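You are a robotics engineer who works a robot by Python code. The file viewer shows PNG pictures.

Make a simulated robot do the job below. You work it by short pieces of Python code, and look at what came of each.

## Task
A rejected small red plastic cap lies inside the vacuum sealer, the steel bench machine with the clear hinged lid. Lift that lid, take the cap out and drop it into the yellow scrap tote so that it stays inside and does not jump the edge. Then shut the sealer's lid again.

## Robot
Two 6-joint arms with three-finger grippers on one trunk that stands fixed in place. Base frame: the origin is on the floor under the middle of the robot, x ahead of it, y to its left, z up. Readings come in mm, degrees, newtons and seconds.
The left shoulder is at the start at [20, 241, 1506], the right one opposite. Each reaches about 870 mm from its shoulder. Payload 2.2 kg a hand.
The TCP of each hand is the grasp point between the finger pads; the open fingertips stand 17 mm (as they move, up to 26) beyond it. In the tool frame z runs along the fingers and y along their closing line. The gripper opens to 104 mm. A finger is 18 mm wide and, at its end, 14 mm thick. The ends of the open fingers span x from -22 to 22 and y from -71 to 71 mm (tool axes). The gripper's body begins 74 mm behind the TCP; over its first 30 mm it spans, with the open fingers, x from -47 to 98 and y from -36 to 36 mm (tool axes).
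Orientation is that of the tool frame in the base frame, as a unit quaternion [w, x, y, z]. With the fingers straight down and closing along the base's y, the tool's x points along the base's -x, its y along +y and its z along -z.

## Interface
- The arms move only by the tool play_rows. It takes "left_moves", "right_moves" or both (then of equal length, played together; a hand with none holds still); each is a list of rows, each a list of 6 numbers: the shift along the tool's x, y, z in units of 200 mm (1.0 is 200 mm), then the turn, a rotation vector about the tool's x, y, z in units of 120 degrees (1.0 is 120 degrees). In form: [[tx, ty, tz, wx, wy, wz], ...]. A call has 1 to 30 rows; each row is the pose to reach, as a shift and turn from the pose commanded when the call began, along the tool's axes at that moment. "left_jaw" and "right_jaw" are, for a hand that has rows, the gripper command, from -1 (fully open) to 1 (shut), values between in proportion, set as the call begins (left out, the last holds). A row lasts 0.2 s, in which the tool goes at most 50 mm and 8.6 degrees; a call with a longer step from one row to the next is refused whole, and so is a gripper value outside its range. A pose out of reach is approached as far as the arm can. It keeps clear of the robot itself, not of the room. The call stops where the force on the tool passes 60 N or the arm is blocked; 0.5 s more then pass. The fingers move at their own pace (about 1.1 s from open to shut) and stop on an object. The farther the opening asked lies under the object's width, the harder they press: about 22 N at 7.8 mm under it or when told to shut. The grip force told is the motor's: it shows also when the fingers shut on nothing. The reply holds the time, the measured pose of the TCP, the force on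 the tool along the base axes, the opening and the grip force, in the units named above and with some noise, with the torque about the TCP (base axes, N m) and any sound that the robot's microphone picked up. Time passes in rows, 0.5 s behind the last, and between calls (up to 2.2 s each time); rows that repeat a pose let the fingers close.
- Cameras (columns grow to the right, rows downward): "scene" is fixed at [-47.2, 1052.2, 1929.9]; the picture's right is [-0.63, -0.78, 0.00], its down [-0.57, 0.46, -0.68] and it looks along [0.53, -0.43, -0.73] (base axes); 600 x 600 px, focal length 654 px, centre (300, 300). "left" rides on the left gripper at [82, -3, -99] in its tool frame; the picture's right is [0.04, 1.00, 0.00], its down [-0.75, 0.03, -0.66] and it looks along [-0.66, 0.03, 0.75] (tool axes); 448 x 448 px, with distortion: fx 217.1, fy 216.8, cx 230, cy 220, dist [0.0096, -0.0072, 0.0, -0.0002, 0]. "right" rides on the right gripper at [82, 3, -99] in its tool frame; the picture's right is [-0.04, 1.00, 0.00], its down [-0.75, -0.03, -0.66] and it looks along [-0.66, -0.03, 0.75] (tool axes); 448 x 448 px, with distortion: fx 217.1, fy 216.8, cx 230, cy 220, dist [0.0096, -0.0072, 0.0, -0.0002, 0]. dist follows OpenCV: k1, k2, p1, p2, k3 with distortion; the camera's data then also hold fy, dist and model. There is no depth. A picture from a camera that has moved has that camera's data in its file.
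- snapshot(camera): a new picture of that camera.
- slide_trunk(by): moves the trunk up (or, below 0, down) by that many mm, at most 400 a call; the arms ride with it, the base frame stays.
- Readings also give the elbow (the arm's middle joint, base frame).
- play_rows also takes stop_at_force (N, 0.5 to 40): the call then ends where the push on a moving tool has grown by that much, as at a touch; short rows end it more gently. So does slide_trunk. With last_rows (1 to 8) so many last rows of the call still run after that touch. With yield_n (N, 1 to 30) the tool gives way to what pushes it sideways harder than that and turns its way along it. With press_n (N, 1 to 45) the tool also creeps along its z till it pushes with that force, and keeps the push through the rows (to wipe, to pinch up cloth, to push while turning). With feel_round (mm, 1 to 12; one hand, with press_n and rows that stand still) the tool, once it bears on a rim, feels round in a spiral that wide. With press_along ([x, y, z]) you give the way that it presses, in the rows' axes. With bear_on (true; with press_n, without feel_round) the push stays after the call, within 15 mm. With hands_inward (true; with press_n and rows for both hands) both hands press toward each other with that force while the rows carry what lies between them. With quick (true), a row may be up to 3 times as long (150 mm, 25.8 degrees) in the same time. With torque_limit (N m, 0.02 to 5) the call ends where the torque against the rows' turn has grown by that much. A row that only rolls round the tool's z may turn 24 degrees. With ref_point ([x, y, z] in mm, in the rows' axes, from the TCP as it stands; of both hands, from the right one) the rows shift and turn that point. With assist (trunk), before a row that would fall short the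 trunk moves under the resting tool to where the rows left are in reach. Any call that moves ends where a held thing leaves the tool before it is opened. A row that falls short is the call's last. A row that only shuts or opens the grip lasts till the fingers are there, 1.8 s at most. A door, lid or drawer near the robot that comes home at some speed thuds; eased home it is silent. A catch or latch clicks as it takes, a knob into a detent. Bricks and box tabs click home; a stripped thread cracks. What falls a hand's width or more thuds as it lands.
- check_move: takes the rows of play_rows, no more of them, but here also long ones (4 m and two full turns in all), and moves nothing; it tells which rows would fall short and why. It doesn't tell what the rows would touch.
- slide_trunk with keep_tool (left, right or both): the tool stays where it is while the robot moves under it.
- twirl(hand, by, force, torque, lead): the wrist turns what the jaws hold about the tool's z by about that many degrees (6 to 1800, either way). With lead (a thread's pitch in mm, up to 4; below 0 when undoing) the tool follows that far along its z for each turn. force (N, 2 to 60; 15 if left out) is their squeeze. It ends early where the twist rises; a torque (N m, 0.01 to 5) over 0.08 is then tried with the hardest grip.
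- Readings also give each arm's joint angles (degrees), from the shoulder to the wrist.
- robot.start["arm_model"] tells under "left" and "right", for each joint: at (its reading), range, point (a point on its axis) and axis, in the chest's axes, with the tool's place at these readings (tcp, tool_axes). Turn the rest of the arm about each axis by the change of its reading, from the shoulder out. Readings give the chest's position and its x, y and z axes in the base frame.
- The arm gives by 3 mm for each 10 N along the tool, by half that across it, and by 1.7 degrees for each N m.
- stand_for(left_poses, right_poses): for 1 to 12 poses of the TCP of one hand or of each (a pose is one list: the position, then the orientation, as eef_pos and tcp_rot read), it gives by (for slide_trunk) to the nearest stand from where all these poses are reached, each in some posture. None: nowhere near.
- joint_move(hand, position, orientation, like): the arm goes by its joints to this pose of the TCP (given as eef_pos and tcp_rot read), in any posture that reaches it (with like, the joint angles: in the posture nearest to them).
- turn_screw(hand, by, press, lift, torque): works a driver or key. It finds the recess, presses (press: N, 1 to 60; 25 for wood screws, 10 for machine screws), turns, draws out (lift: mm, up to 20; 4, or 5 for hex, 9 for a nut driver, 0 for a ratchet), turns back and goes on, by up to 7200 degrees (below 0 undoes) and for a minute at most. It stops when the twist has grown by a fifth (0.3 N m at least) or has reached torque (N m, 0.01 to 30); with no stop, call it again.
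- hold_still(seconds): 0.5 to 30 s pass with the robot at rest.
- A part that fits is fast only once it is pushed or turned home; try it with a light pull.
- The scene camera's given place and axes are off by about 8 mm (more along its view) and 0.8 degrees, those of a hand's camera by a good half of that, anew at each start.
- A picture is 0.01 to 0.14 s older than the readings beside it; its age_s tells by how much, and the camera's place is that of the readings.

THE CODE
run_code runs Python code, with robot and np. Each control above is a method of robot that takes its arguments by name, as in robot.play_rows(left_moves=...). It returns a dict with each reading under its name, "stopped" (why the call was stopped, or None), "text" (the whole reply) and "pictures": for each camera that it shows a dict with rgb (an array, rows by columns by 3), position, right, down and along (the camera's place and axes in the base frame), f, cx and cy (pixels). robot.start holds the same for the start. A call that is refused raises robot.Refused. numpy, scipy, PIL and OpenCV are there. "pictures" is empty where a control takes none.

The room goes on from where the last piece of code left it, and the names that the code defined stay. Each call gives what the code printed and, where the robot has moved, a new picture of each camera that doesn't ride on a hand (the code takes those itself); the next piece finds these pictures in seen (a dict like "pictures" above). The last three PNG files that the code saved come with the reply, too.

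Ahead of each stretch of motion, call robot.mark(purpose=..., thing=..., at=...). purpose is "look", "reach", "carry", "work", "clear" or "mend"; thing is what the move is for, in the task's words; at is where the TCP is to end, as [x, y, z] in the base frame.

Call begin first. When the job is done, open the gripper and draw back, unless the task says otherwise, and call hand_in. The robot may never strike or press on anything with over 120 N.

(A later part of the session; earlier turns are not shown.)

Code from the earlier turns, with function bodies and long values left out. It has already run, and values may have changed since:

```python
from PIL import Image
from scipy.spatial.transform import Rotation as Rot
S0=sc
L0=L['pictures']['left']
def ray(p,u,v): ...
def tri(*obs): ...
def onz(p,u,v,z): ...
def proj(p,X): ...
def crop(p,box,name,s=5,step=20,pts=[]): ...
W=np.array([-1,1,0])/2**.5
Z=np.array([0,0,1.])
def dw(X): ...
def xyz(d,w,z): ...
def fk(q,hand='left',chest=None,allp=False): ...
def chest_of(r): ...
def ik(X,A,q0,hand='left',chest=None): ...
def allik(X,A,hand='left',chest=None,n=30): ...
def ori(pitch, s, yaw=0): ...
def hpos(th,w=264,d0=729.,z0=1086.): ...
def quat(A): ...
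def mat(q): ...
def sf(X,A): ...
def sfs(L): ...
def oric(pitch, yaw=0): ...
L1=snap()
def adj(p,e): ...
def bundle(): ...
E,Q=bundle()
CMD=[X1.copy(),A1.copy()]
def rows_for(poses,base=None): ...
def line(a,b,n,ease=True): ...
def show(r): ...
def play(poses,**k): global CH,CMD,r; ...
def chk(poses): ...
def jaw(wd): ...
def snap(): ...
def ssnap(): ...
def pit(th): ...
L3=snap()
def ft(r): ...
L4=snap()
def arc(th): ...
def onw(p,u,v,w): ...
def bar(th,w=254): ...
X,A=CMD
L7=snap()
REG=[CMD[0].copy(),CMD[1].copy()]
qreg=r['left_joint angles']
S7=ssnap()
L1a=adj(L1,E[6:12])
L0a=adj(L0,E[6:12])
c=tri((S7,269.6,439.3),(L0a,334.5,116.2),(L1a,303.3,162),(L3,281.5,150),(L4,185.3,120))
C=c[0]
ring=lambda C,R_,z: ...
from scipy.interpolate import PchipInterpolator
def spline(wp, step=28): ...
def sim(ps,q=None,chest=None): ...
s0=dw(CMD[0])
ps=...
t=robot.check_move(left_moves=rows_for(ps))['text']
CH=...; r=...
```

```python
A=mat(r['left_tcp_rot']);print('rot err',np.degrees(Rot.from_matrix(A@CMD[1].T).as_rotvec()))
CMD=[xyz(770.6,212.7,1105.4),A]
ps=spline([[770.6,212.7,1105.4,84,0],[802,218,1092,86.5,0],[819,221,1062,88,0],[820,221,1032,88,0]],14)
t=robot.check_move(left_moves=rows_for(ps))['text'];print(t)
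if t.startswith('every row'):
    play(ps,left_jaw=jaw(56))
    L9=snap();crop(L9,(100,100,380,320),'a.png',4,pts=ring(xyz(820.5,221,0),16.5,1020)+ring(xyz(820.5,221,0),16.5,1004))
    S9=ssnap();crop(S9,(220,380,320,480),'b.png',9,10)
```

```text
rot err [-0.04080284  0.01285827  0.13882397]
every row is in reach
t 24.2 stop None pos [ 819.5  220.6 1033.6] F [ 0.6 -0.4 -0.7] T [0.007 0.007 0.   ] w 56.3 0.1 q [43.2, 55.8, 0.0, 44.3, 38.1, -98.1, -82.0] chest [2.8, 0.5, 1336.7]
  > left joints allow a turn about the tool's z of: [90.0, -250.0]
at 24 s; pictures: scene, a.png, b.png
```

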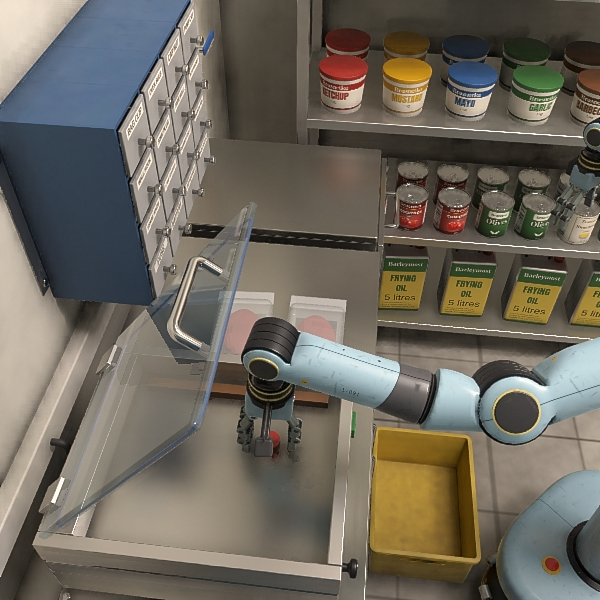

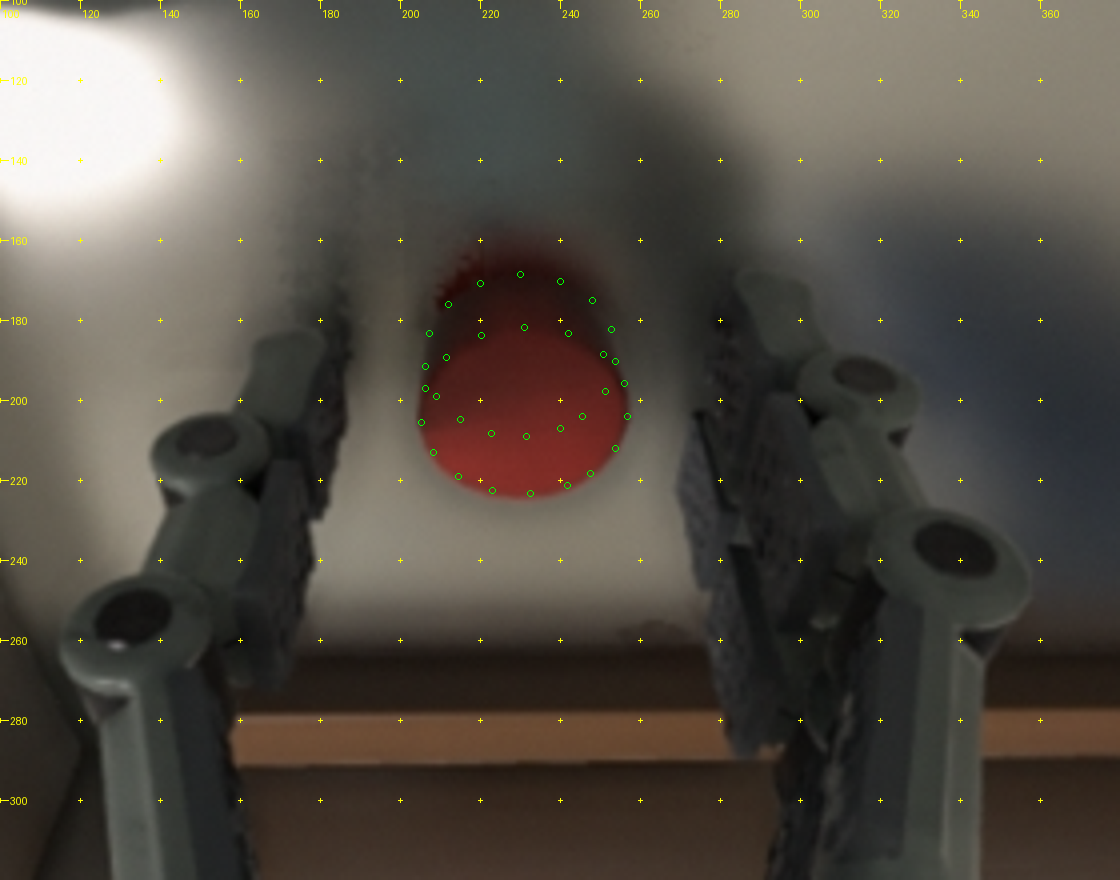

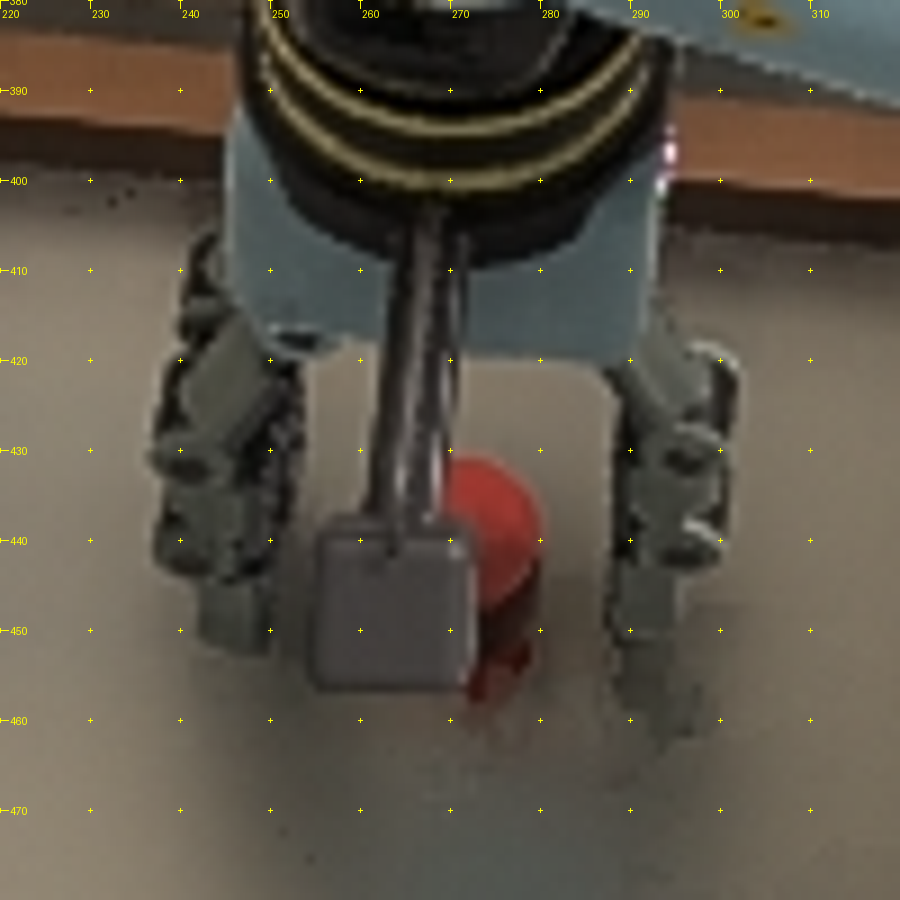

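```python
Gc=(xyz(820,221,1030.5),ori(88,1))
play([Gc]*3,left_jaw=jaw(24))
L10=snap();crop(L10,(100,100,380,320),'a.png',3)
wp=[[820,221,1030.5,88,0],[815,220,1070,87,0],[780,200,1112,84,0],[710,130,1122,80,-8],[610,20,1085,78,-18],[510,-100,960,78,-25],[455,-172,790,79,-25],[447,-180,650,80,-25]]
ps=spline(wp,34);print(len(ps))
sim(ps);chk(ps)
```

```text
t 24.9 stop None pos [ 819.5  221.1 1031.3] F [ 0.6 -1.  -0.3] T [-0.014  0.028  0.03 ] w 33.6 19.6 q [43.0, 55.7, 0.0, 44.2, 38.1, -97.8, -82.0] chest [3.0, 0.4, 1336.7]
  > left joints allow a turn about the tool's z of: [90.0, -250.0]
27
[ 818.7  220.8 1050. ] [ 43.7  56.5   0.   46.1  38.2 -99.8 -81.3] 0.0 elb [ 495.9  250.2 1218.6]
[ 814.9  220.  1070.2] [  42.4   58.1    0.    50.5   40.5 -102.2  -79.2] 0.0 elb [ 493.9  259.5 1221.2]
[ 803.5  214.5 1092.2] [  38.    61.1    0.    58.7   46.1 -104.5  -74. ] 0.0 elb [ 487.1  279.1 1222.9]
[ 784.   202.7 1110.3] [  31.    65.5    0.    69.    54.3 -104.7  -66. ] 0.0 elb [ 476.7  306.3 1228.9]
[ 764.5  187.3 1115.9] [  23.9   69.6    0.    77.6   61.4 -102.3  -59. ] 0.0 elb [ 467.   329.2 1238.5]
[ 742.5  165.1 1119.8] [ 17.8  73.4   0.   85.9  67.1 -99.1 -53.7] 0.0 elb [ 460.   346.5 1251.7]
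[ 719.   139.6 1121.8] [ 13.9  75.8   0.   93.4  70.2 -96.6 -49.6] 0.0 elb [ 456.3  355.6 1261.5]
[ 695.   114.2 1120.8] [ 12.6  75.4   0.   99.9  70.2 -96.7 -46.1] 0.0 elb [ 455.   356.  1258.1]
[ 670.    87.2 1114.6] [ 13.4  71.5   0.  105.7  67.1 -99.5 -43.6] 0.0 elb [ 454.5  347.1 1237. ]
[ 644.6   59.2 1104. ] [  14.9   64.7    0.   110.7   61.8 -104.4  -42.6] 0.0 elb [ 452.1  328.  1201.8]
[ 620.1   31.5 1090.9] [  16.5   56.3    0.   114.6   55.1 -110.1  -43.1] 0.0 elb [ 445.7  299.5 1161.5]
[ 596.9    4.9 1076. ] [  17.2   47.4    0.   117.3   47.7 -115.   -45.2] 1.1 elb [ 432.3  266.3 1122.4]
[ 574.1  -21.9 1054.9] [  15.    40.7    0.   119.4   41.4 -115.   -47.8] 10.6 elb [ 410.9  246.9 1091.9]
[ 552.2  -48.  1028.8] [  13.1   31.6    0.   119.8   31.8 -115.   -53.2] 16.6 elb [ 378.8  216.8 1057.5]
[532.2 -72.4 999.6] [  12.    20.4    0.   118.3   18.9 -115.   -60.8] 14.9 elb [ 336.5  174.  1027. ]
[514.8 -93.9 969.5] [  11.6   10.4    0.   116.     7.1 -115.   -67.2] 2.9 elb [ 296.3  132.6 1010.8]
[ 500.  -112.9  939.1] [ 1.010e+01  4.000e+00  0.000e+00  1.129e+02 -1.000e-01 -1.110e+02
 -7.030e+01] 0.0 elb [ 263.9  111.2 1003.7]
[ 485.8 -131.6  906.3] [   8.4   -1.2    0.   108.7   -5.4 -105.1  -71.9] 0.0 elb [ 235.    96.2 1000.6]
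[ 473.3 -148.3  872.2] [  7.3  -5.    0.  103.5  -9.1 -98.9 -72.2] 0.0 elb [ 214.2   84.8 1000.4]
[ 463.5 -161.5  838.1] [  6.7  -7.3   0.   97.7 -11.2 -92.8 -71.5] 0.0 elb [ 201.9   77.7 1001.2]
[ 456.9 -169.9  805.2] [  6.5  -8.3   0.   91.8 -12.1 -87.  -70.4] 0.0 elb [ 196.9   74.4 1001.8]
[ 453.5 -173.6  774.1] [  6.8  -8.3   0.   85.9 -12.1 -81.7 -69.2] 0.0 elb [ 198.1   73.1 1002.1]
[ 451.  -176.1  744.6] [  7.5  -8.1   0.   79.7 -12.1 -76.5 -68. ] 0.0 elb [ 201.8   71.1 1002.8]
[ 449.1 -178.   717. ] [  8.6  -7.8   0.   73.2 -12.  -71.5 -66.7] 0.0 elb [ 207.6   67.8 1004. ]
[ 447.8 -179.2  691.6] [ 10.2  -7.4   0.   66.5 -12.  -66.6 -65.5] 0.0 elb [ 215.9   62.9 1005.9]
[ 447.2 -179.8  669.2] [ 12.   -7.1   0.   59.7 -11.9 -62.  -64.4] 0.0 elb [ 224.5   56.8 1008.5]
[ 447. -180.  650.] [ 14.1  -6.7   0.   53.1 -12.  -57.6 -63.3] 0.0 elb [ 234.7   50.  1012. ]
left hand would fall short: row 13, 14, 15, 16, 17 (row 13: joint 5 at its end (1 is at the shoulder); short by 32.0 mm and 1.0 degrees; another posture of the arm reaches the last pose; with assist the robot looks for a place from which the rows are in reach)
at 25 s; pictures: scene, a.png
```

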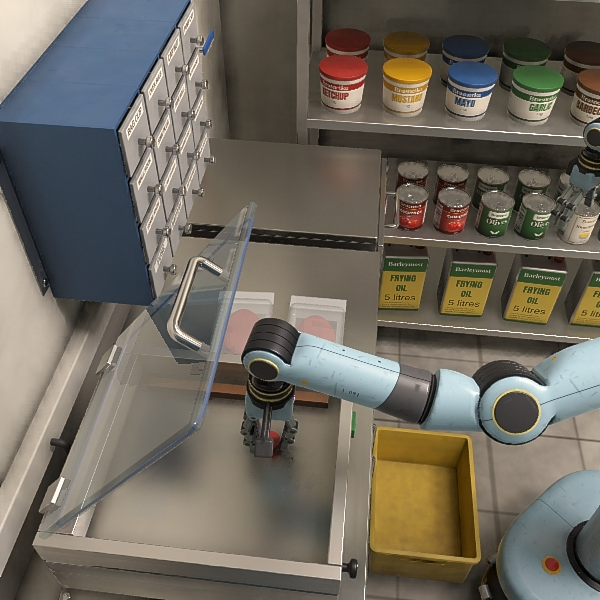

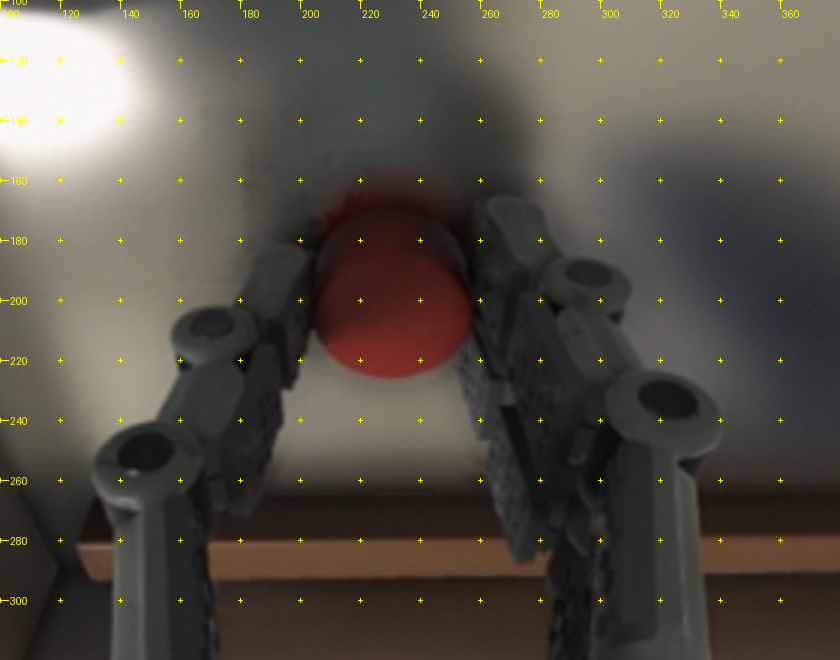

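```python
wp=[[820,221,1030.5,88,0],[815,220,1070,87,0],[780,200,1112,84,0],[710,130,1122,78,-8],[610,20,1080,70,-20],[510,-100,955,70,-25],[455,-172,790,76,-25],[447,-180,660,80,-25]]
ps=spline(wp,34)
t=robot.check_move(left_moves=rows_for(ps))['text'];print(t)
if t.startswith('every row'):
    robot.mark(purpose='carry',thing='the red cap',at=[float(v) for v in xyz(447,-180,150)])
    play(ps)
    L11=snap();tote=[xyz(d,w,172) for d in(299,596) for w in(-378,17)]
    crop(L11,(0,0,448,448),'a.png',2,pts=tote+[xyz(447,-180,5)])
    R11=robot.snapshot(camera='right')['pictures']['right'];crop(R11,(0,0,448,448),'b.png',2,pts=[[515,-241,z] for z in (0,300,420,600)])
```

```text
left hand would fall short: row 21, 22 (row 21: the arm would meet the robot's body; short by 20.0 mm and 1.0 degrees; another posture of the arm reaches the last pose; with assist the robot looks for a place from which the rows are in reach)
at 25 s; pictures: scene
```

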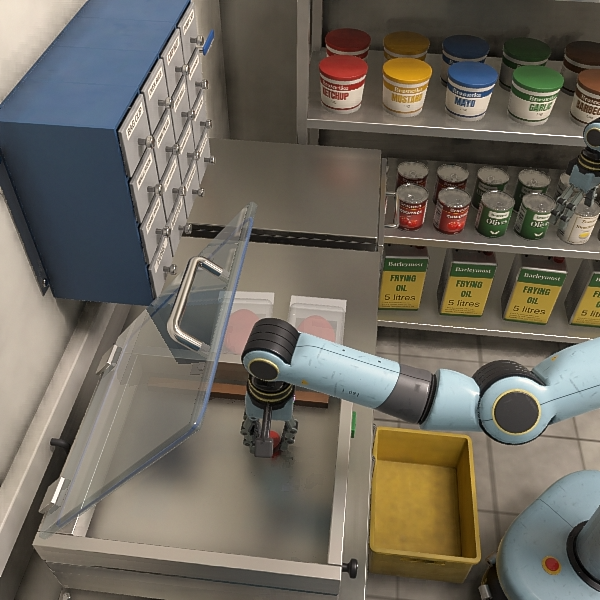

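```python
wp=[[820,221,1030.5,88,0],[815,220,1070,87,0],[780,200,1112,84,0],[710,130,1122,78,-8],[610,20,1080,70,-20],[520,-85,955,71,-25],[475,-138,790,79,-25],[455,-160,660,82,-25]]
ps=spline(wp,34)
t=robot.check_move(left_moves=rows_for(ps))['text'];print(t)
if t.startswith('every row'):
    robot.mark(purpose='carry',thing='the red cap',at=[float(v) for v in xyz(455,-160,150)])
    play(ps)
    L11=snap();tote=[xyz(d,w,172) for d in(299,596) for w in(-378,17)]
    crop(L11,(0,0,448,448),'a.png',2,pts=tote+[xyz(455,-160,5)])
    R11=robot.snapshot(camera='right')['pictures']['right'];crop(R11,(0,0,448,448),'b.png',2,pts=[[515,-241,z] for z in (0,300,420,600)])
```

```text
every row is in reach
t 30.6 stop None pos [ 454.4 -160.4  659.2] F [-0.1 -0.5 -0.1] T [0.   0.   0.02] w 33.6 18.6 q [11.9, -4.7, 0.0, 58.9, -8.5, -62.6, -66.1] chest [2.9, 0.1, 1336.7]
  > left joints allow a turn about the tool's z of: [100.0, -230.0]
at 31 s; pictures: scene, a.png, b.png
```

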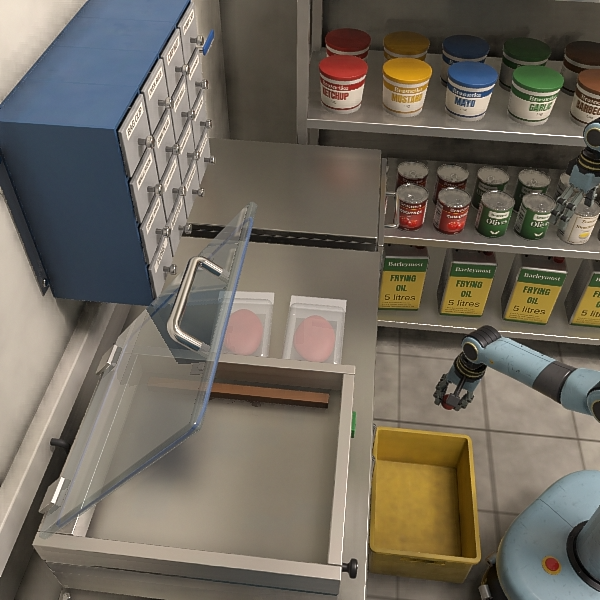

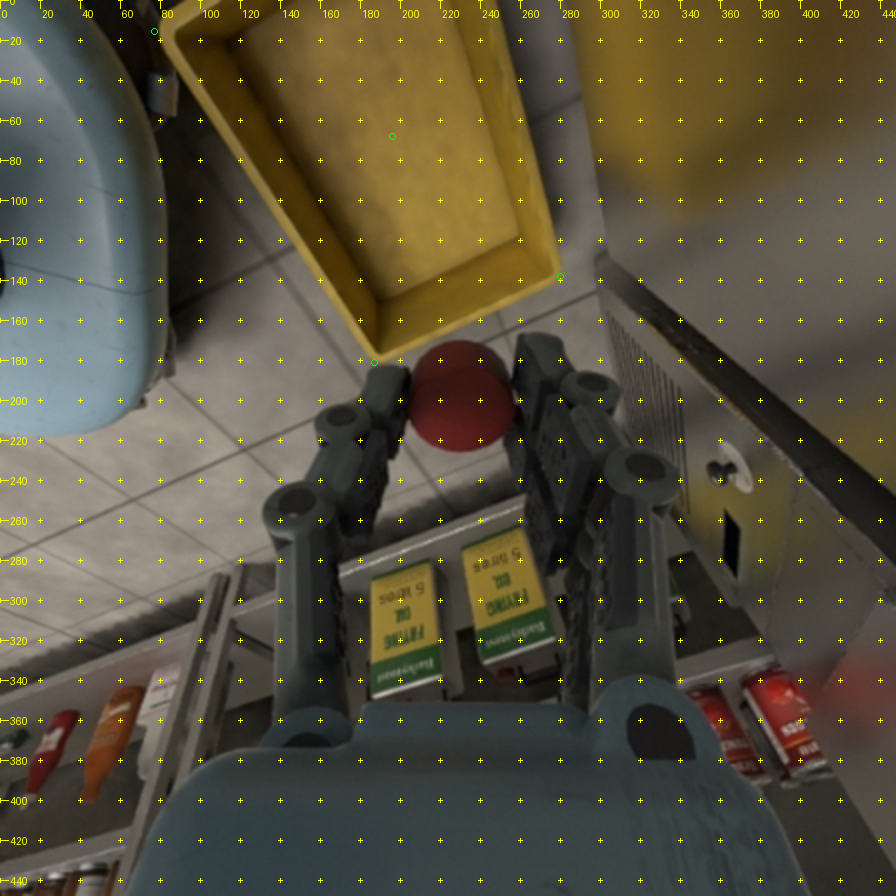

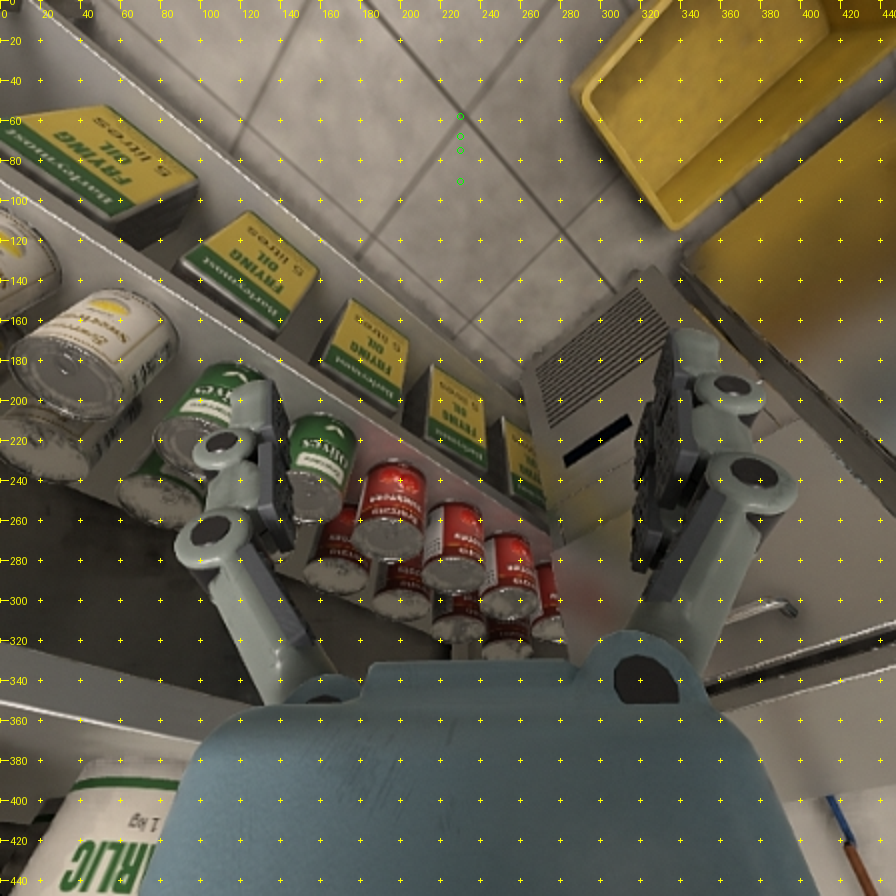

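```python
def slide(by,**k):
    global r,CH,CMD
    r=robot.slide_trunk(by=by,**k);show(r);CH=chest_of(r);CMD=[np.array(r['left_eef_pos']),mat(r['left_tcp_rot'])]
    print(r['chest axes'],'right',r['right_eef_pos'],r['right_ft_force'],'elbow',r['left_elbow'],r['trunk travel left (down, up)'])
slide(-400)
L12=snap();crop(L12,(0,0,448,448),'a.png',2,pts=tote+[np.r_[CMD[0][:2],5]])
```

```text
t 36.6 stop None pos [ 454.  -159.7  260.4] F [ 0.4  0.2 -0.7] T [ 0.    -0.028  0.01 ] w 33.6 18.8 q [14.7, -5.6, 0.0, 76.1, -9.1, -66.6, -67.7] chest [77.3, 0.3, 935.6]
  > the right hand was carried 55.0 mm aside
[[0.9554, 0.0, -0.2953], [0.0, 1.0, 0.0], [0.2953, 0.0, 0.9554]] right [460.6, -241.3, 420.5] [0.0, -0.2, 0.2] elbow [108.9, 206.8, 587.8] [-128.0, 614.0]
at 37 s; pictures: scene, a.png
```

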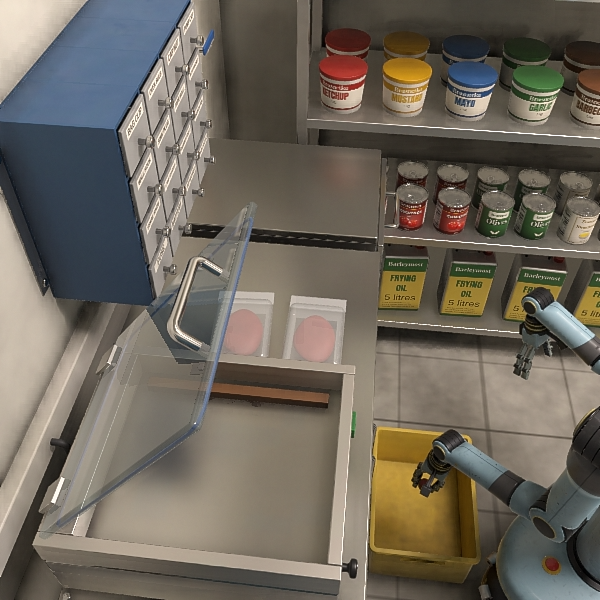

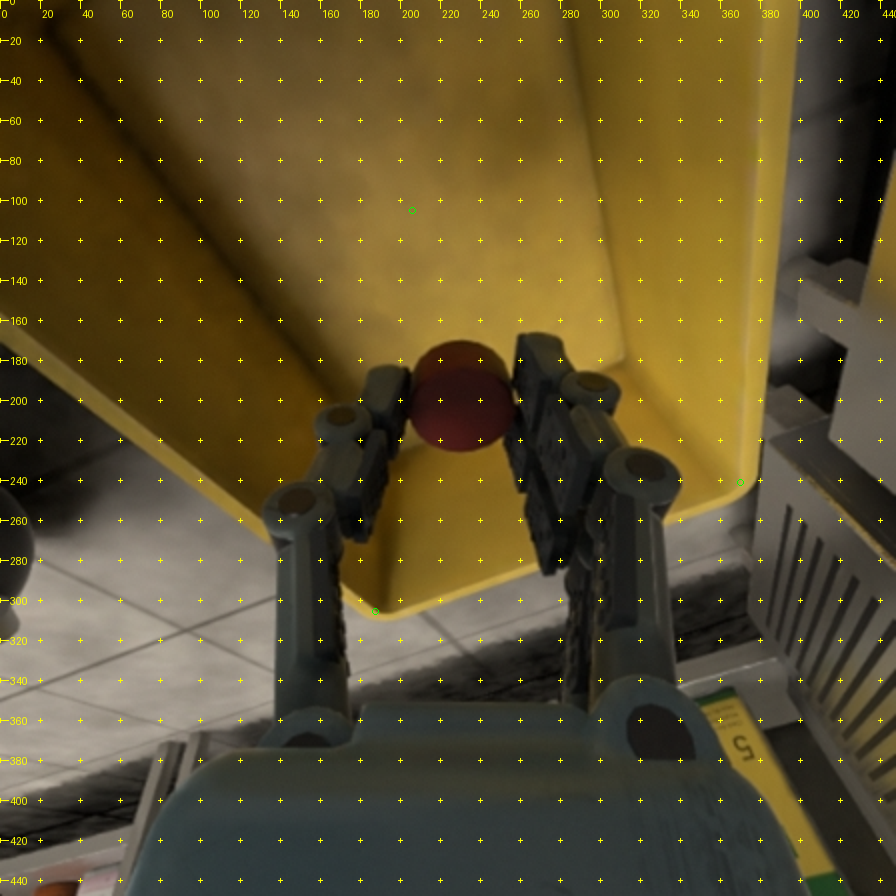

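```python
UP=[CMD[0].copy(),CMD[1].copy()]
for z in (135,150,165,180):
    T=(xyz(448,-162,z),ori(82,1,-25));ps=line(CMD,T,6)
    t=robot.check_move(left_moves=rows_for(ps))['text'];q,e=ik(*T,r['left_joint angles']);print(z,t,q,e)
    if t.startswith('every row') and q[3]>28: break
if t.startswith('every row'):
    robot.mark(purpose='carry',thing='the red cap',at=[float(v) for v in T[0]])
    play(ps)
    if not r['stopped']:
        robot.mark(purpose='clear',thing='the red cap',at=[float(v) for v in T[0]])
        play([T]*2,left_jaw=jaw(52))
    L13=snap();crop(L13,(0,0,448,448),'a.png',2)
```

```text
135 every row is in reach [ 39.   -4.3   0.   12.1 -15.1 -27.4 -55.7] 0.0
150 every row is in reach [ 29.4  -4.5   0.   33.5 -11.6 -38.8 -60.7] 0.0
t 38.4 stop None pos [ 447.8 -162.   149.6] F [-0.2  0.5 -0.7] T [0.   0.   0.03] w 33.6 19.2 q [29.6, -4.5, 0.0, 33.0, -11.3, -38.4, -61.0] chest [77.3, 0.3, 935.6]
  > left joints allow a turn about the tool's z of: [110.0, -230.0]
t 39.1 stop None pos [ 447.8 -162.1  150.1] F [ 0.4  0.5 -0.3] T [ 0.014 -0.014  0.   ] w 51.7 0.0 q [29.2, -4.6, 0.0, 33.5, -12.2, -38.4, -60.4] chest [77.3, 0.3, 935.6]
  > left joints allow a turn about the tool's z of: [110.0, -230.0]
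  > heard: thud
at 39 s; pictures: scene, a.png
```

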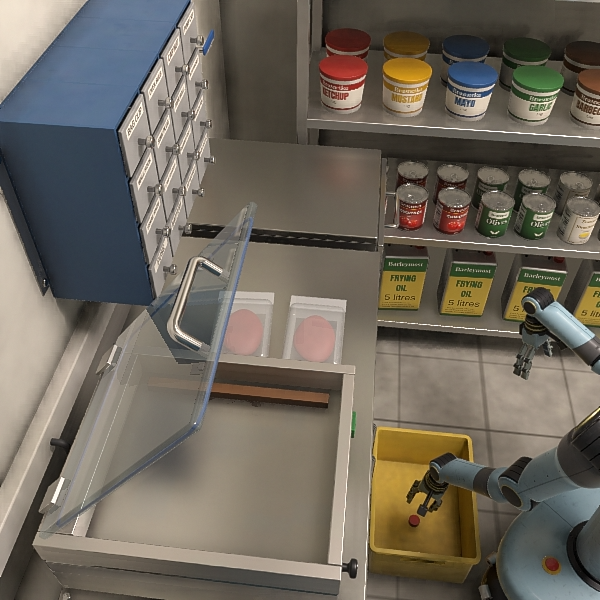

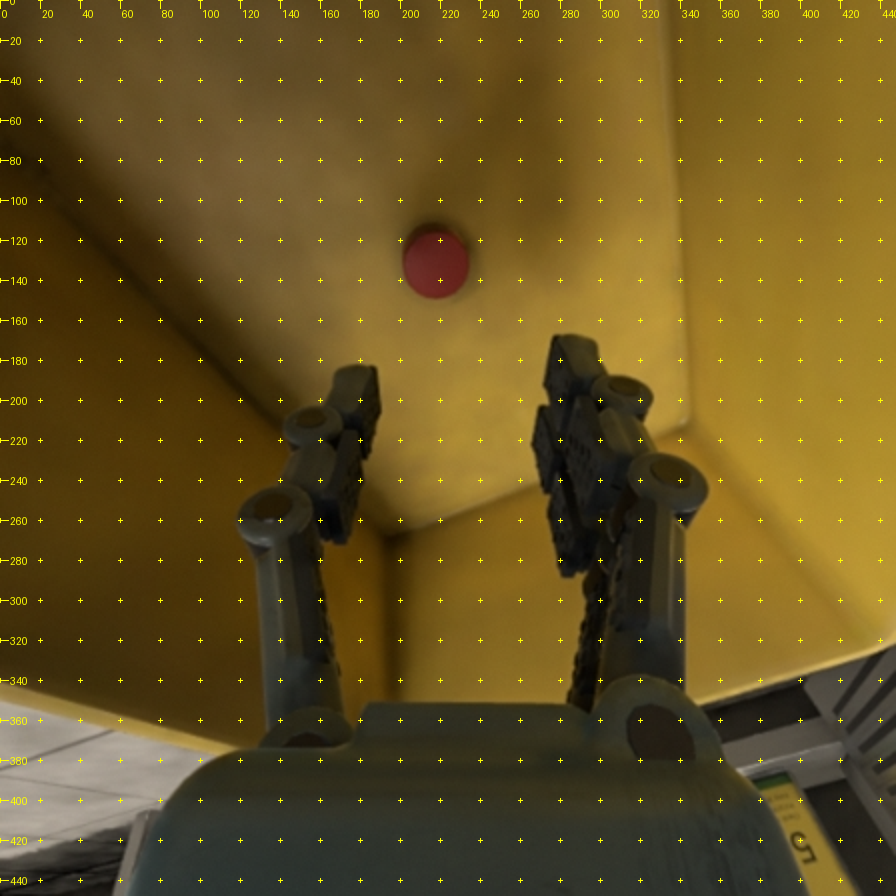

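```python
T=(xyz(462,-150,290),ori(81,1,-25));ps=line(CMD,T,5)
t=robot.check_move(left_moves=rows_for(ps))['text'];print(t)
if t.startswith('every row'):
    robot.mark(purpose='clear',thing='the yellow scrap tote',at=[float(v) for v in T[0]])
    play(ps,left_jaw=jaw(30))
    robot.mark(purpose='reach',thing="the sealer lid's handle",at=[float(v) for v in REG[0]])
    slide(400)
    if not r['stopped']: slide(float(1506.3-CH[0][2]))
    S14=ssnap();crop(S14,(130,190,290,440),'a.png',4,pts=[bar(52.3,w) for w in (210,254,310)])
```

```text
every row is in reach
t 40.7 stop None pos [ 460.4 -149.7  289.4] F [-0.3 -0.3 -0.1] T [ 0.     0.014 -0.01 ] w 29.6 0.0 q [11.8, -4.6, 0.0, 84.8, -7.8, -70.9, -68.9] chest [77.3, 0.3, 935.6]
  > left joints allow a turn about the tool's z of: [100.0, -240.0]
t 46.2 stop None pos [ 460.  -150.6  690. ] F [ 0.4 -0.5  0.9] T [ 0.021 -0.007  0.02 ] w 29.6 0.0 q [8.0, -3.8, 0.0, 69.4, -7.4, -67.6, -67.6] chest [2.8, 0.2, 1336.2]
[[0.9999, 0.0, -0.0139], [0.0, 1.0, 0.0], [0.0139, 0.0, 0.9999]] right [461.3, -240.4, 818.9] [-0.3, 0.3, 0.6] elbow [97.0, 218.2, 1002.9] [-528.0, 214.0]
t 48.8 stop None pos [ 461.2 -150.3  858.8] F [ 0.1 -0.9 -0.5] T [-0.007  0.007  0.01 ] w 29.6 0.0 q [7.9, -3.7, 0.0, 68.6, -7.3, -67.5, -67.6] chest [1.0, -0.7, 1505.4]
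[[1.0, 0.0, -0.0009], [0.0, 1.0, 0.0], [0.0009, 0.0, 1.0]] right [461.1, -240.2, 988.6] [0.3, 0.5, 0.1] elbow [97.9, 218.9, 1171.2] [-698.0, 43.0]
at 49 s; pictures: scene, a.png
```

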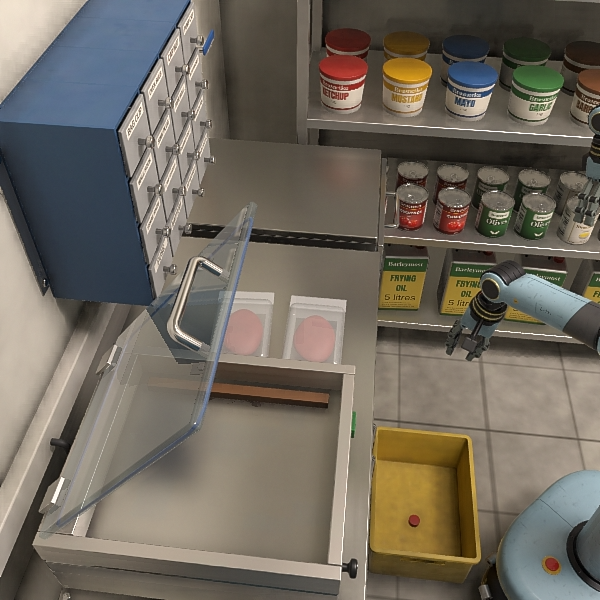

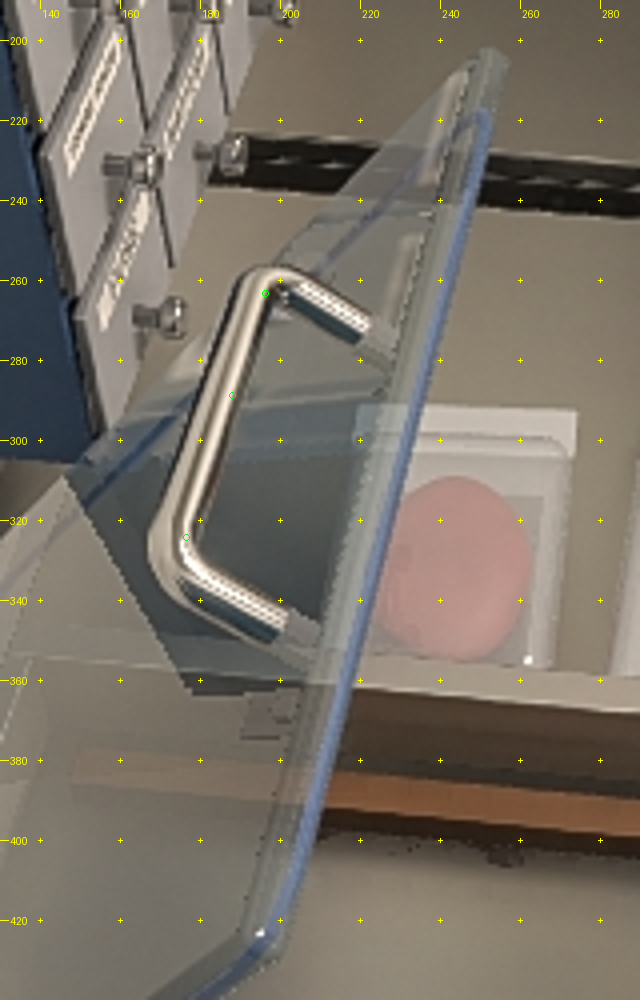

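```python
print('lid diff',np.abs(S14['rgb'][330:440,170:230].astype(float)-S7['rgb'][330:440,170:230]).mean(),dw(REG[0]))
s0=dw(CMD[0]);pre=dw(REG[0]-42*REG[1][:,2])
ps=spline([[*s0,81,-25],[520,-105,1050,70,-25],[610,-10,1240,60,-20],[715,115,1390,58,-10],[805,215,1452,62,-2],[858,250,1453,65,0],[*pre,65,0]],37)
print(len(ps));sim(ps[::2])
t=robot.check_move(left_moves=rows_for(ps))['text'];print(t)
if t.startswith('every row'):
    play(ps)
    L15=snap();crop(L15,(0,0,448,448),'a.png',2,pts=[REG[0]+w*W+a*CMD[1][:,1] for a in(-7,7) for w in (-58,-25,0,25,55)])
```

```text
lid diff 2.4026767676767675 [ 903.4  254.  1384. ]
26
[ 465.9 -147.6  877.8] [  6.9  -3.5   0.   73.6  -7.3 -71.  -68.1] 0.0 elb [ 219.9   90.3 1169.2]
[ 478.9 -138.8  925.6] [  4.2  -2.3   0.   85.3  -6.9 -77.3 -69.3] 0.0 elb [ 213.8  106.6 1165.9]
[ 496.7 -124.8  983.7] [  2.6   0.4   0.   97.1  -5.2 -84.3 -70.1] 0.0 elb [ 218.5  124.8 1164.2]
[ 519.4 -105.5 1048.5] [  2.7   5.8   0.  107.8  -1.2 -91.8 -69.5] 0.0 elb [ 241.7  147.2 1166. ]
[ 547.7  -78.3 1117.5] [  4.1  15.6   0.  117.    6.5 -98.4 -65. ] 0.0 elb [ 287.7  182.7 1178.1]
[ 581.4  -41.9 1187.6] [   6.3   31.6    0.   123.3   19.6 -101.8  -54.4] 0.0 elb [ 355.5  238.6 1218.5]
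[ 6.1840e+02 -5.0000e-01  1.2546e+03] [  8.1  53.3   0.  124.8  37.8 -98.1 -41.3] 0.0 elb [ 420.6  308.3 1306.9]
[ 657.8   46.5 1318.9] [ -1.   90.    0.  121.6  61.3 -74.6 -25.1] 0.8 elb [ 448.6  376.6 1505.2]
[ 699.5   96.9 1374. ] [  9.1  90.    0.  111.7  67.3 -81.9 -34.2] 17.5 elb [ 448.3  376.8 1510.5]
[ 742.5  148.3 1417.2] [ 16.7  90.    0.   99.6  70.3 -86.6 -44.5] 18.0 elb [ 447.7  377.5 1514.4]
[ 786.5  198.1 1448.2] [ 21.9  90.    0.   87.5  71.2 -88.8 -54.2] 1.6 elb [ 447.1  378.1 1517. ]
[ 834.3  238.1 1452.8] [  52.1   68.4    0.    68.6   40.9 -105.6  -76. ] 0.0 elb [ 493.7  297.4 1452. ]
[ 873.1  252.9 1442.1] [  66.3   61.     0.    51.8   25.  -101.8  -87.9] 0.0 elb [ 513.   251.3 1466.6]
left hand would fall short: row 16, 17, 18, 19, 20, 21, 22, 23, 24, 25, 26 (row 16: the arm can't take that pose from this posture; short by 34.0 mm and 2.0 degrees; another posture of the arm reaches the last pose; with assist the robot looks for a place from which the rows are in reach)
at 49 s; pictures: scene
```

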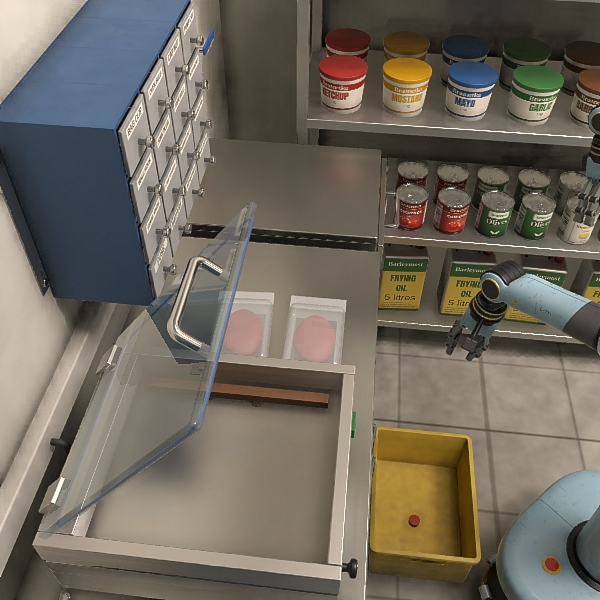

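```python
qa=np.array(r['left_joint angles'])
qm,_=ik(xyz(690,60,1300),ori(64,1,-12),[20,55,0,105,45,-100,-50]);print(qm,_)
qn,_=ik(xyz(800,195,1440),ori(63,1,-3),[45,65,0,80,45,-105,-70]);print(qn,_)
qb,_=ik(xyz(858,248,1453),ori(65,1),qreg);qc,_=ik(xyz(*pre),ori(65,1),qreg)
Qs=np.array([qa,qm,qn,qb,qc]);Xs=np.array([fk(q)[0] for q in Qs]);tt=np.r_[0,np.cumsum(np.linalg.norm(np.diff(Xs,axis=0),axis=1))]
f=PchipInterpolator(tt,Qs);u=np.linspace(0,tt[-1],400);Xu=np.array([fk(f(a))[0] for a in u]);su=np.r_[0,np.cumsum(np.linalg.norm(np.diff(Xu,axis=0),axis=1))]
n=27;ps=[]
for i in range(1,n+1):
    s=i/n;s=.5*s+.5*(3*s*s-2*s**3);q=f(np.interp(s*su[-1],su,u));X,A=fk(q);ps.append((X,Rot.from_matrix(A).as_matrix()));print(dw(X),(dw(A[:,2]*100)/100).round(2),q.round())
ps[-1]=(xyz(*pre),ori(65,1))
chk(ps)
```

```text
[ 12.1  70.    0.  111.6  54.8 -92.5 -39.5] 0.0
[  37.8   74.8    0.    82.8   54.9 -102.1  -62.7] 0.0
[ 477.3 -144.4  867.1] [ 0.17 -0.09 -0.98] [  8.  -2.   0.  70.  -6. -68. -66.]
[ 495.8 -138.   878.5] [ 0.19 -0.1  -0.98] [  8.  -0.   0.  72.  -4. -68. -65.]
[ 516.4 -130.6  892.6] [ 0.22 -0.12 -0.97] [  8.   2.   0.  75.  -2. -69. -64.]
[ 538.3 -122.4  909.6] [ 0.24 -0.13 -0.96] [  8.   5.   0.  77.   0. -69. -62.]
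[ 561.  -113.3  929.7] [ 0.27 -0.16 -0.95] [  8.   8.   0.  80.   3. -70. -60.]
[ 583.9 -103.6  953. ] [ 0.3  -0.18 -0.94] [  8.  11.   0.  83.   6. -71. -58.]
[606.2 -93.3 979.6] [ 0.33 -0.2  -0.92] [  8.  15.   0.  86.  10. -72. -56.]
[ 627.   -82.5 1009.6] [ 0.36 -0.22 -0.9 ] [  8.  19.   0.  89.  13. -73. -54.]
[ 645.7  -71.3 1042.6] [ 0.39 -0.25 -0.89] [  8.  24.   0.  93.  18. -74. -51.]
[ 661.3  -59.5 1078.5] [ 0.41 -0.27 -0.87] [  8.  29.   0.  96.  22. -75. -49.]
[ 673.1  -46.8 1116.6] [ 0.42 -0.29 -0.86] [  8.  35.   0. 100.  28. -77. -46.]
[ 680.7  -32.5 1156. ] [ 0.43 -0.3  -0.85] [  9.  42.   0. 104.  33. -79. -44.]
[ 684.1  -15.6 1195.4] [ 0.43 -0.29 -0.86] [  9.  49.   0. 107.  40. -81. -42.]
[ 684.6    5.3 1233.2] [ 0.42 -0.25 -0.87] [ 10.  57.   0. 109.  46. -84. -41.]
[ 685.3   30.6 1268. ] [ 0.42 -0.19 -0.89] [ 11.  64.   0. 111.  52. -88. -40.]
[ 689.8   59.2 1299.1] [ 0.43 -0.09 -0.9 ] [ 12.  70.   0. 112.  55. -92. -40.]
[ 710.7   83.4 1325.7] [ 0.45 -0.03 -0.89] [ 15.  72.   0. 108.  55. -95. -42.]
[ 734.3  105.4 1350.9] [ 0.46 -0.   -0.89] [ 19.  73.   0. 104.  55. -97. -46.]
[ 755.6  127.9 1375.5] [ 0.47  0.01 -0.88] [ 24.  74.   0.  99.  55. -99. -50.]
[ 774.1  151.1 1399.4] [ 0.46  0.01 -0.88] [  28.   74.    0.   93.   55. -100.  -54.]
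[ 789.4  174.8 1422.1] [ 0.46 -0.   -0.89] [  33.   75.    0.   88.   55. -101.  -59.]
[ 802.1  198.3 1443.2] [ 0.45 -0.03 -0.89] [  39.   75.    0.   82.   55. -102.  -64.]
[ 820.5  219.2 1458.1] [ 0.47 -0.04 -0.88] [  46.   72.    0.   76.   49. -103.  -69.]
[ 841.5  237.7 1464.9] [ 0.47 -0.02 -0.88] [  54.   68.    0.   68.   40. -104.  -77.]
[ 858.2  248.5 1452. ] [ 0.42  0.   -0.91] [  63.   63.    0.   57.   29. -105.  -85.]
[ 872.6  251.7 1435.2] [ 0.41 -0.   -0.91] [  66.   61.    0.   51.   25. -102.  -88.]
[ 885.8  253.8 1421.6] [ 0.42  0.   -0.91] [ 67.  60.   0.  47.  24. -98. -89.]
every row is in reach
at 49 s; pictures: scene
```

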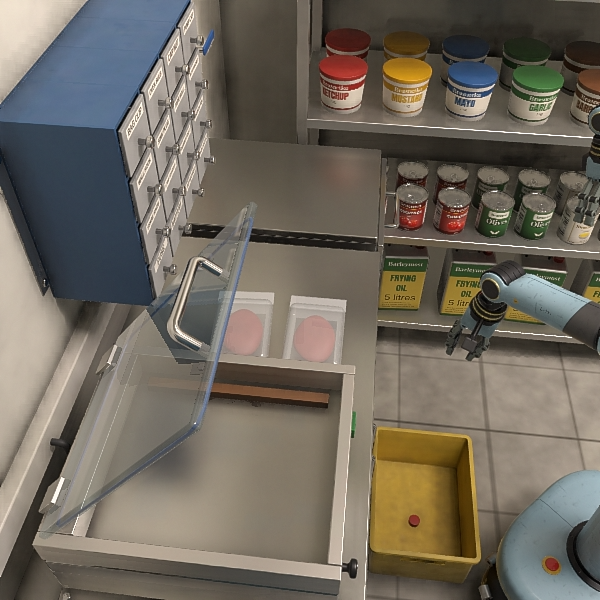

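```python
robot.mark(purpose='reach',thing="the sealer lid's handle",at=[float(v) for v in REG[0]])
play(ps)
A=mat(r['left_tcp_rot']);print('rot err',np.degrees(Rot.from_matrix(A@CMD[1].T).as_rotvec()),dw(CMD[0]))
L15=snap();crop(L15,(0,0,448,448),'a.png',2,pts=[REG[0]+w*W+a*CMD[1][:,1] for a in(-7,7) for w in (-58,-25,0,25,55)])
print(onw(L7,225,275,195.9))
```

```text
t 54.7 stop None pos [ 888.3  251.6 1422.4] F [ 0.1 -0.6  0.1] T [ 0.021 -0.049 -0.02 ] w 29.6 0.1 q [68.3, 59.2, 0.0, 46.0, 22.3, -97.8, -90.2] chest [1.3, -0.2, 1505.5]
  > left joints allow a turn about the tool's z of: [80.0, -260.0]
rot err [-0.29144036  0.16395757 -0.27791435] [ 885.7  254.  1422.1]
[ 901.8  195.9 1382.7]
at 55 s; pictures: scene, a.png
```

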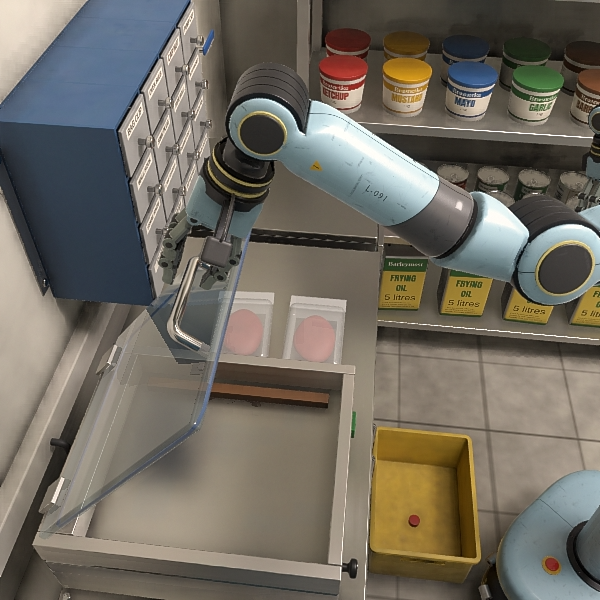

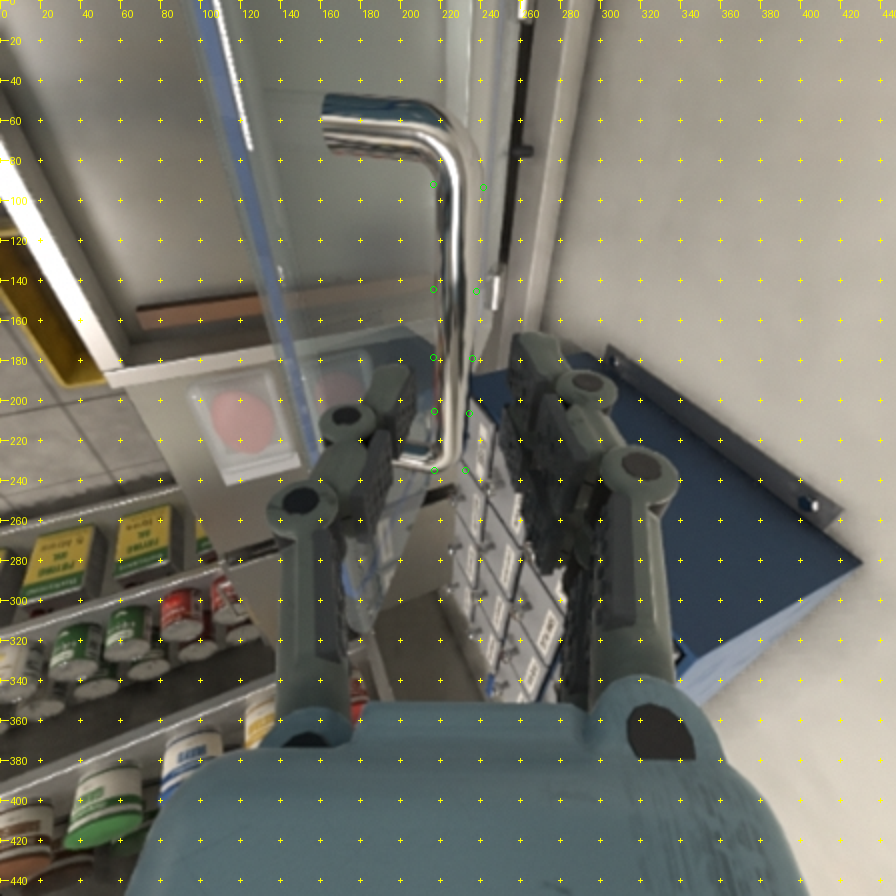

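```python
CMD=[xyz(888,251.8,1422.4),mat(r['left_tcp_rot'])]
def arc2(th):
    A=ori(float(np.interp(th,[0,10,20,30,40,45,52.2],[90,90,89,85,78,73,65])),1)
    return bar(th,253)-A[:,2]*np.interp(th,[0,20,40],[3,3,1.5]),A
play(line(CMD,arc2(52.1),4))
if not r['stopped'] and np.linalg.norm(r['left_ft_force'])<6:
    play([arc2(52.1)]*2,left_jaw=1)
    ps=[arc2(t) for t in (51.2,49.5,47,44,41,38,35,32,29,26,23,20,17,14,11,8.3,6,4.2,3)]
    t=robot.check_move(left_moves=rows_for(ps))['text'];print(t)
    if t.startswith('every row') and r['left_width']>3:
        robot.mark(purpose='work',thing="the sealer's lid",at=[float(v) for v in arc2(0)[0]])
        play(ps);ft(r)
L16=snap();crop(L16,(0,0,448,448),'a.png',2,pts=[bar(3,w)+a*CMD[1][:,1] for a in(-7,7) for w in (196,230,254,280,310)])
```

```text
t 55.9 stop None pos [ 901.6  252.4 1386.1] F [ 0.6 -0.3 -1.4] T [-0.007  0.021 -0.03 ] w 29.6 0.2 q [66.1, 58.4, 0.0, 41.6, 22.7, -91.9, -90.2] chest [0.8, -0.3, 1505.5]
  > left joints allow a turn about the tool's z of: [80.0, -260.0]
t 56.8 stop None pos [ 902.1  254.6 1384.3] F [-0.   1.1 -0.9] T [ 0.085  0.028 -0.23 ] w 7.6 22.1 q [65.6, 58.6, 0.0, 42.1, 23.1, -91.8, -90.4] chest [0.8, 0.3, 1505.8]
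  > left joints allow a turn about the tool's z of: [80.0, -260.0]
every row is in reach
t 61.0 stop None pos [ 732.4  253.9 1123.3] F [ 4.  -2.1 -0.5] T [ 0.007  0.021 -0.04 ] w 6.1 17.6 q [0.5, 69.3, 0.0, 68.8, 70.3, -82.9, -64.7] chest [1.2, 0.1, 1506.3]
  > left joints allow a turn about the tool's z of: [100.0, -230.0]
radius 374.9 F radial out -4.0 F opening 0.1
at 61 s; pictures: scene, a.png
```

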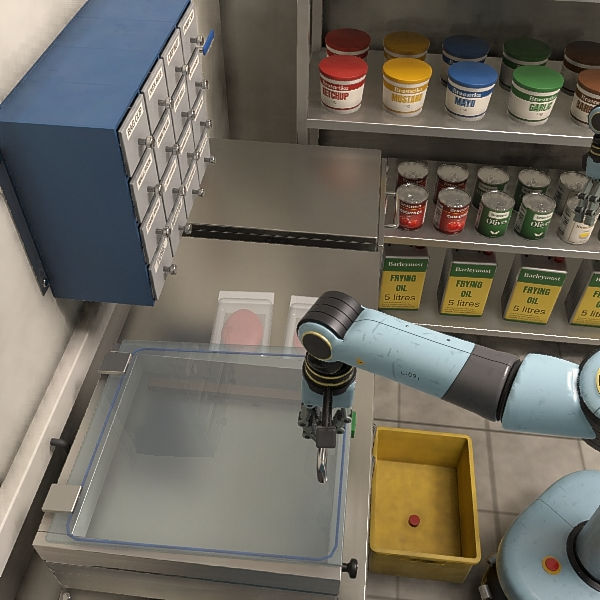

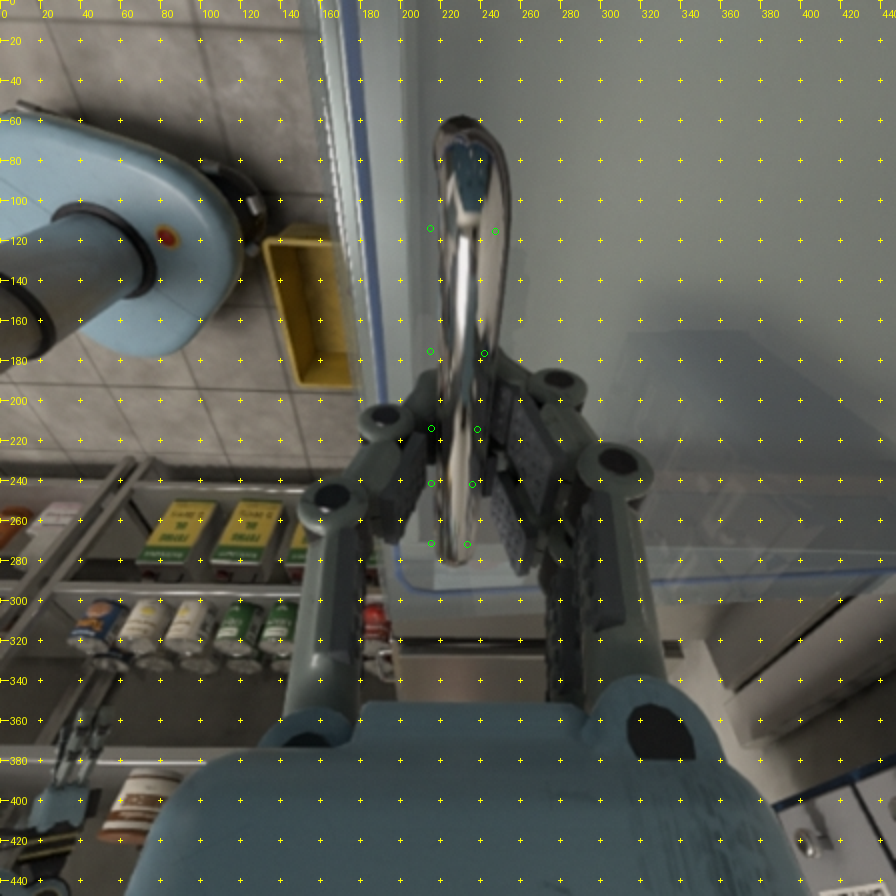

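```python
print(onw(L16,228,282.5,195.9))
T=(xyz(729.5,253,1092),ori(90,1))
play(line(CMD,T,9),stop_at_force=6)
L17=snap();print(onw(L17,228,284,195.9));crop(L17,(0,0,448,448),'a.png',2,pts=[bar(0,w)+a*CMD[1][:,1] for a in(-7,7) for w in (196,230,254,280,310)]+[Q['gask_fr'],Q['lid_fr']])
S17=ssnap()
Image.fromarray(np.vstack([S0['rgb'][520:600,220:370],S17['rgb'][520:600,220:370]])).resize((900,960),Image.BICUBIC).save('b.png')
```

```text
[ 733.9  195.9 1131.3]
t 62.6 stop stopped in row 6 (left hand): the force on the tool changed by as much as was asked; the commanded pose now lies on the row's line, as far along as the tool got pos [ 730.2  255.5 1109. ] F [-4.  -0.3 -0.5] T [-0.021  0.021 -0.02 ] w 5.6 18.1 q [1.8, 66.9, 0.0, 67.1, 67.9, -83.0, -65.9] chest [-0.1, 0.2, 1506.6]
  > left joints allow a turn about the tool's z of: [100.0, -230.0]
  > stopped in row 6 (left hand): the force on the tool changed by as much as was asked; the commanded pose now lies on the row's line, as far along as the tool got
[ 730.9  195.9 1116.9]
at 63 s; pictures: scene, a.png, b.png
```

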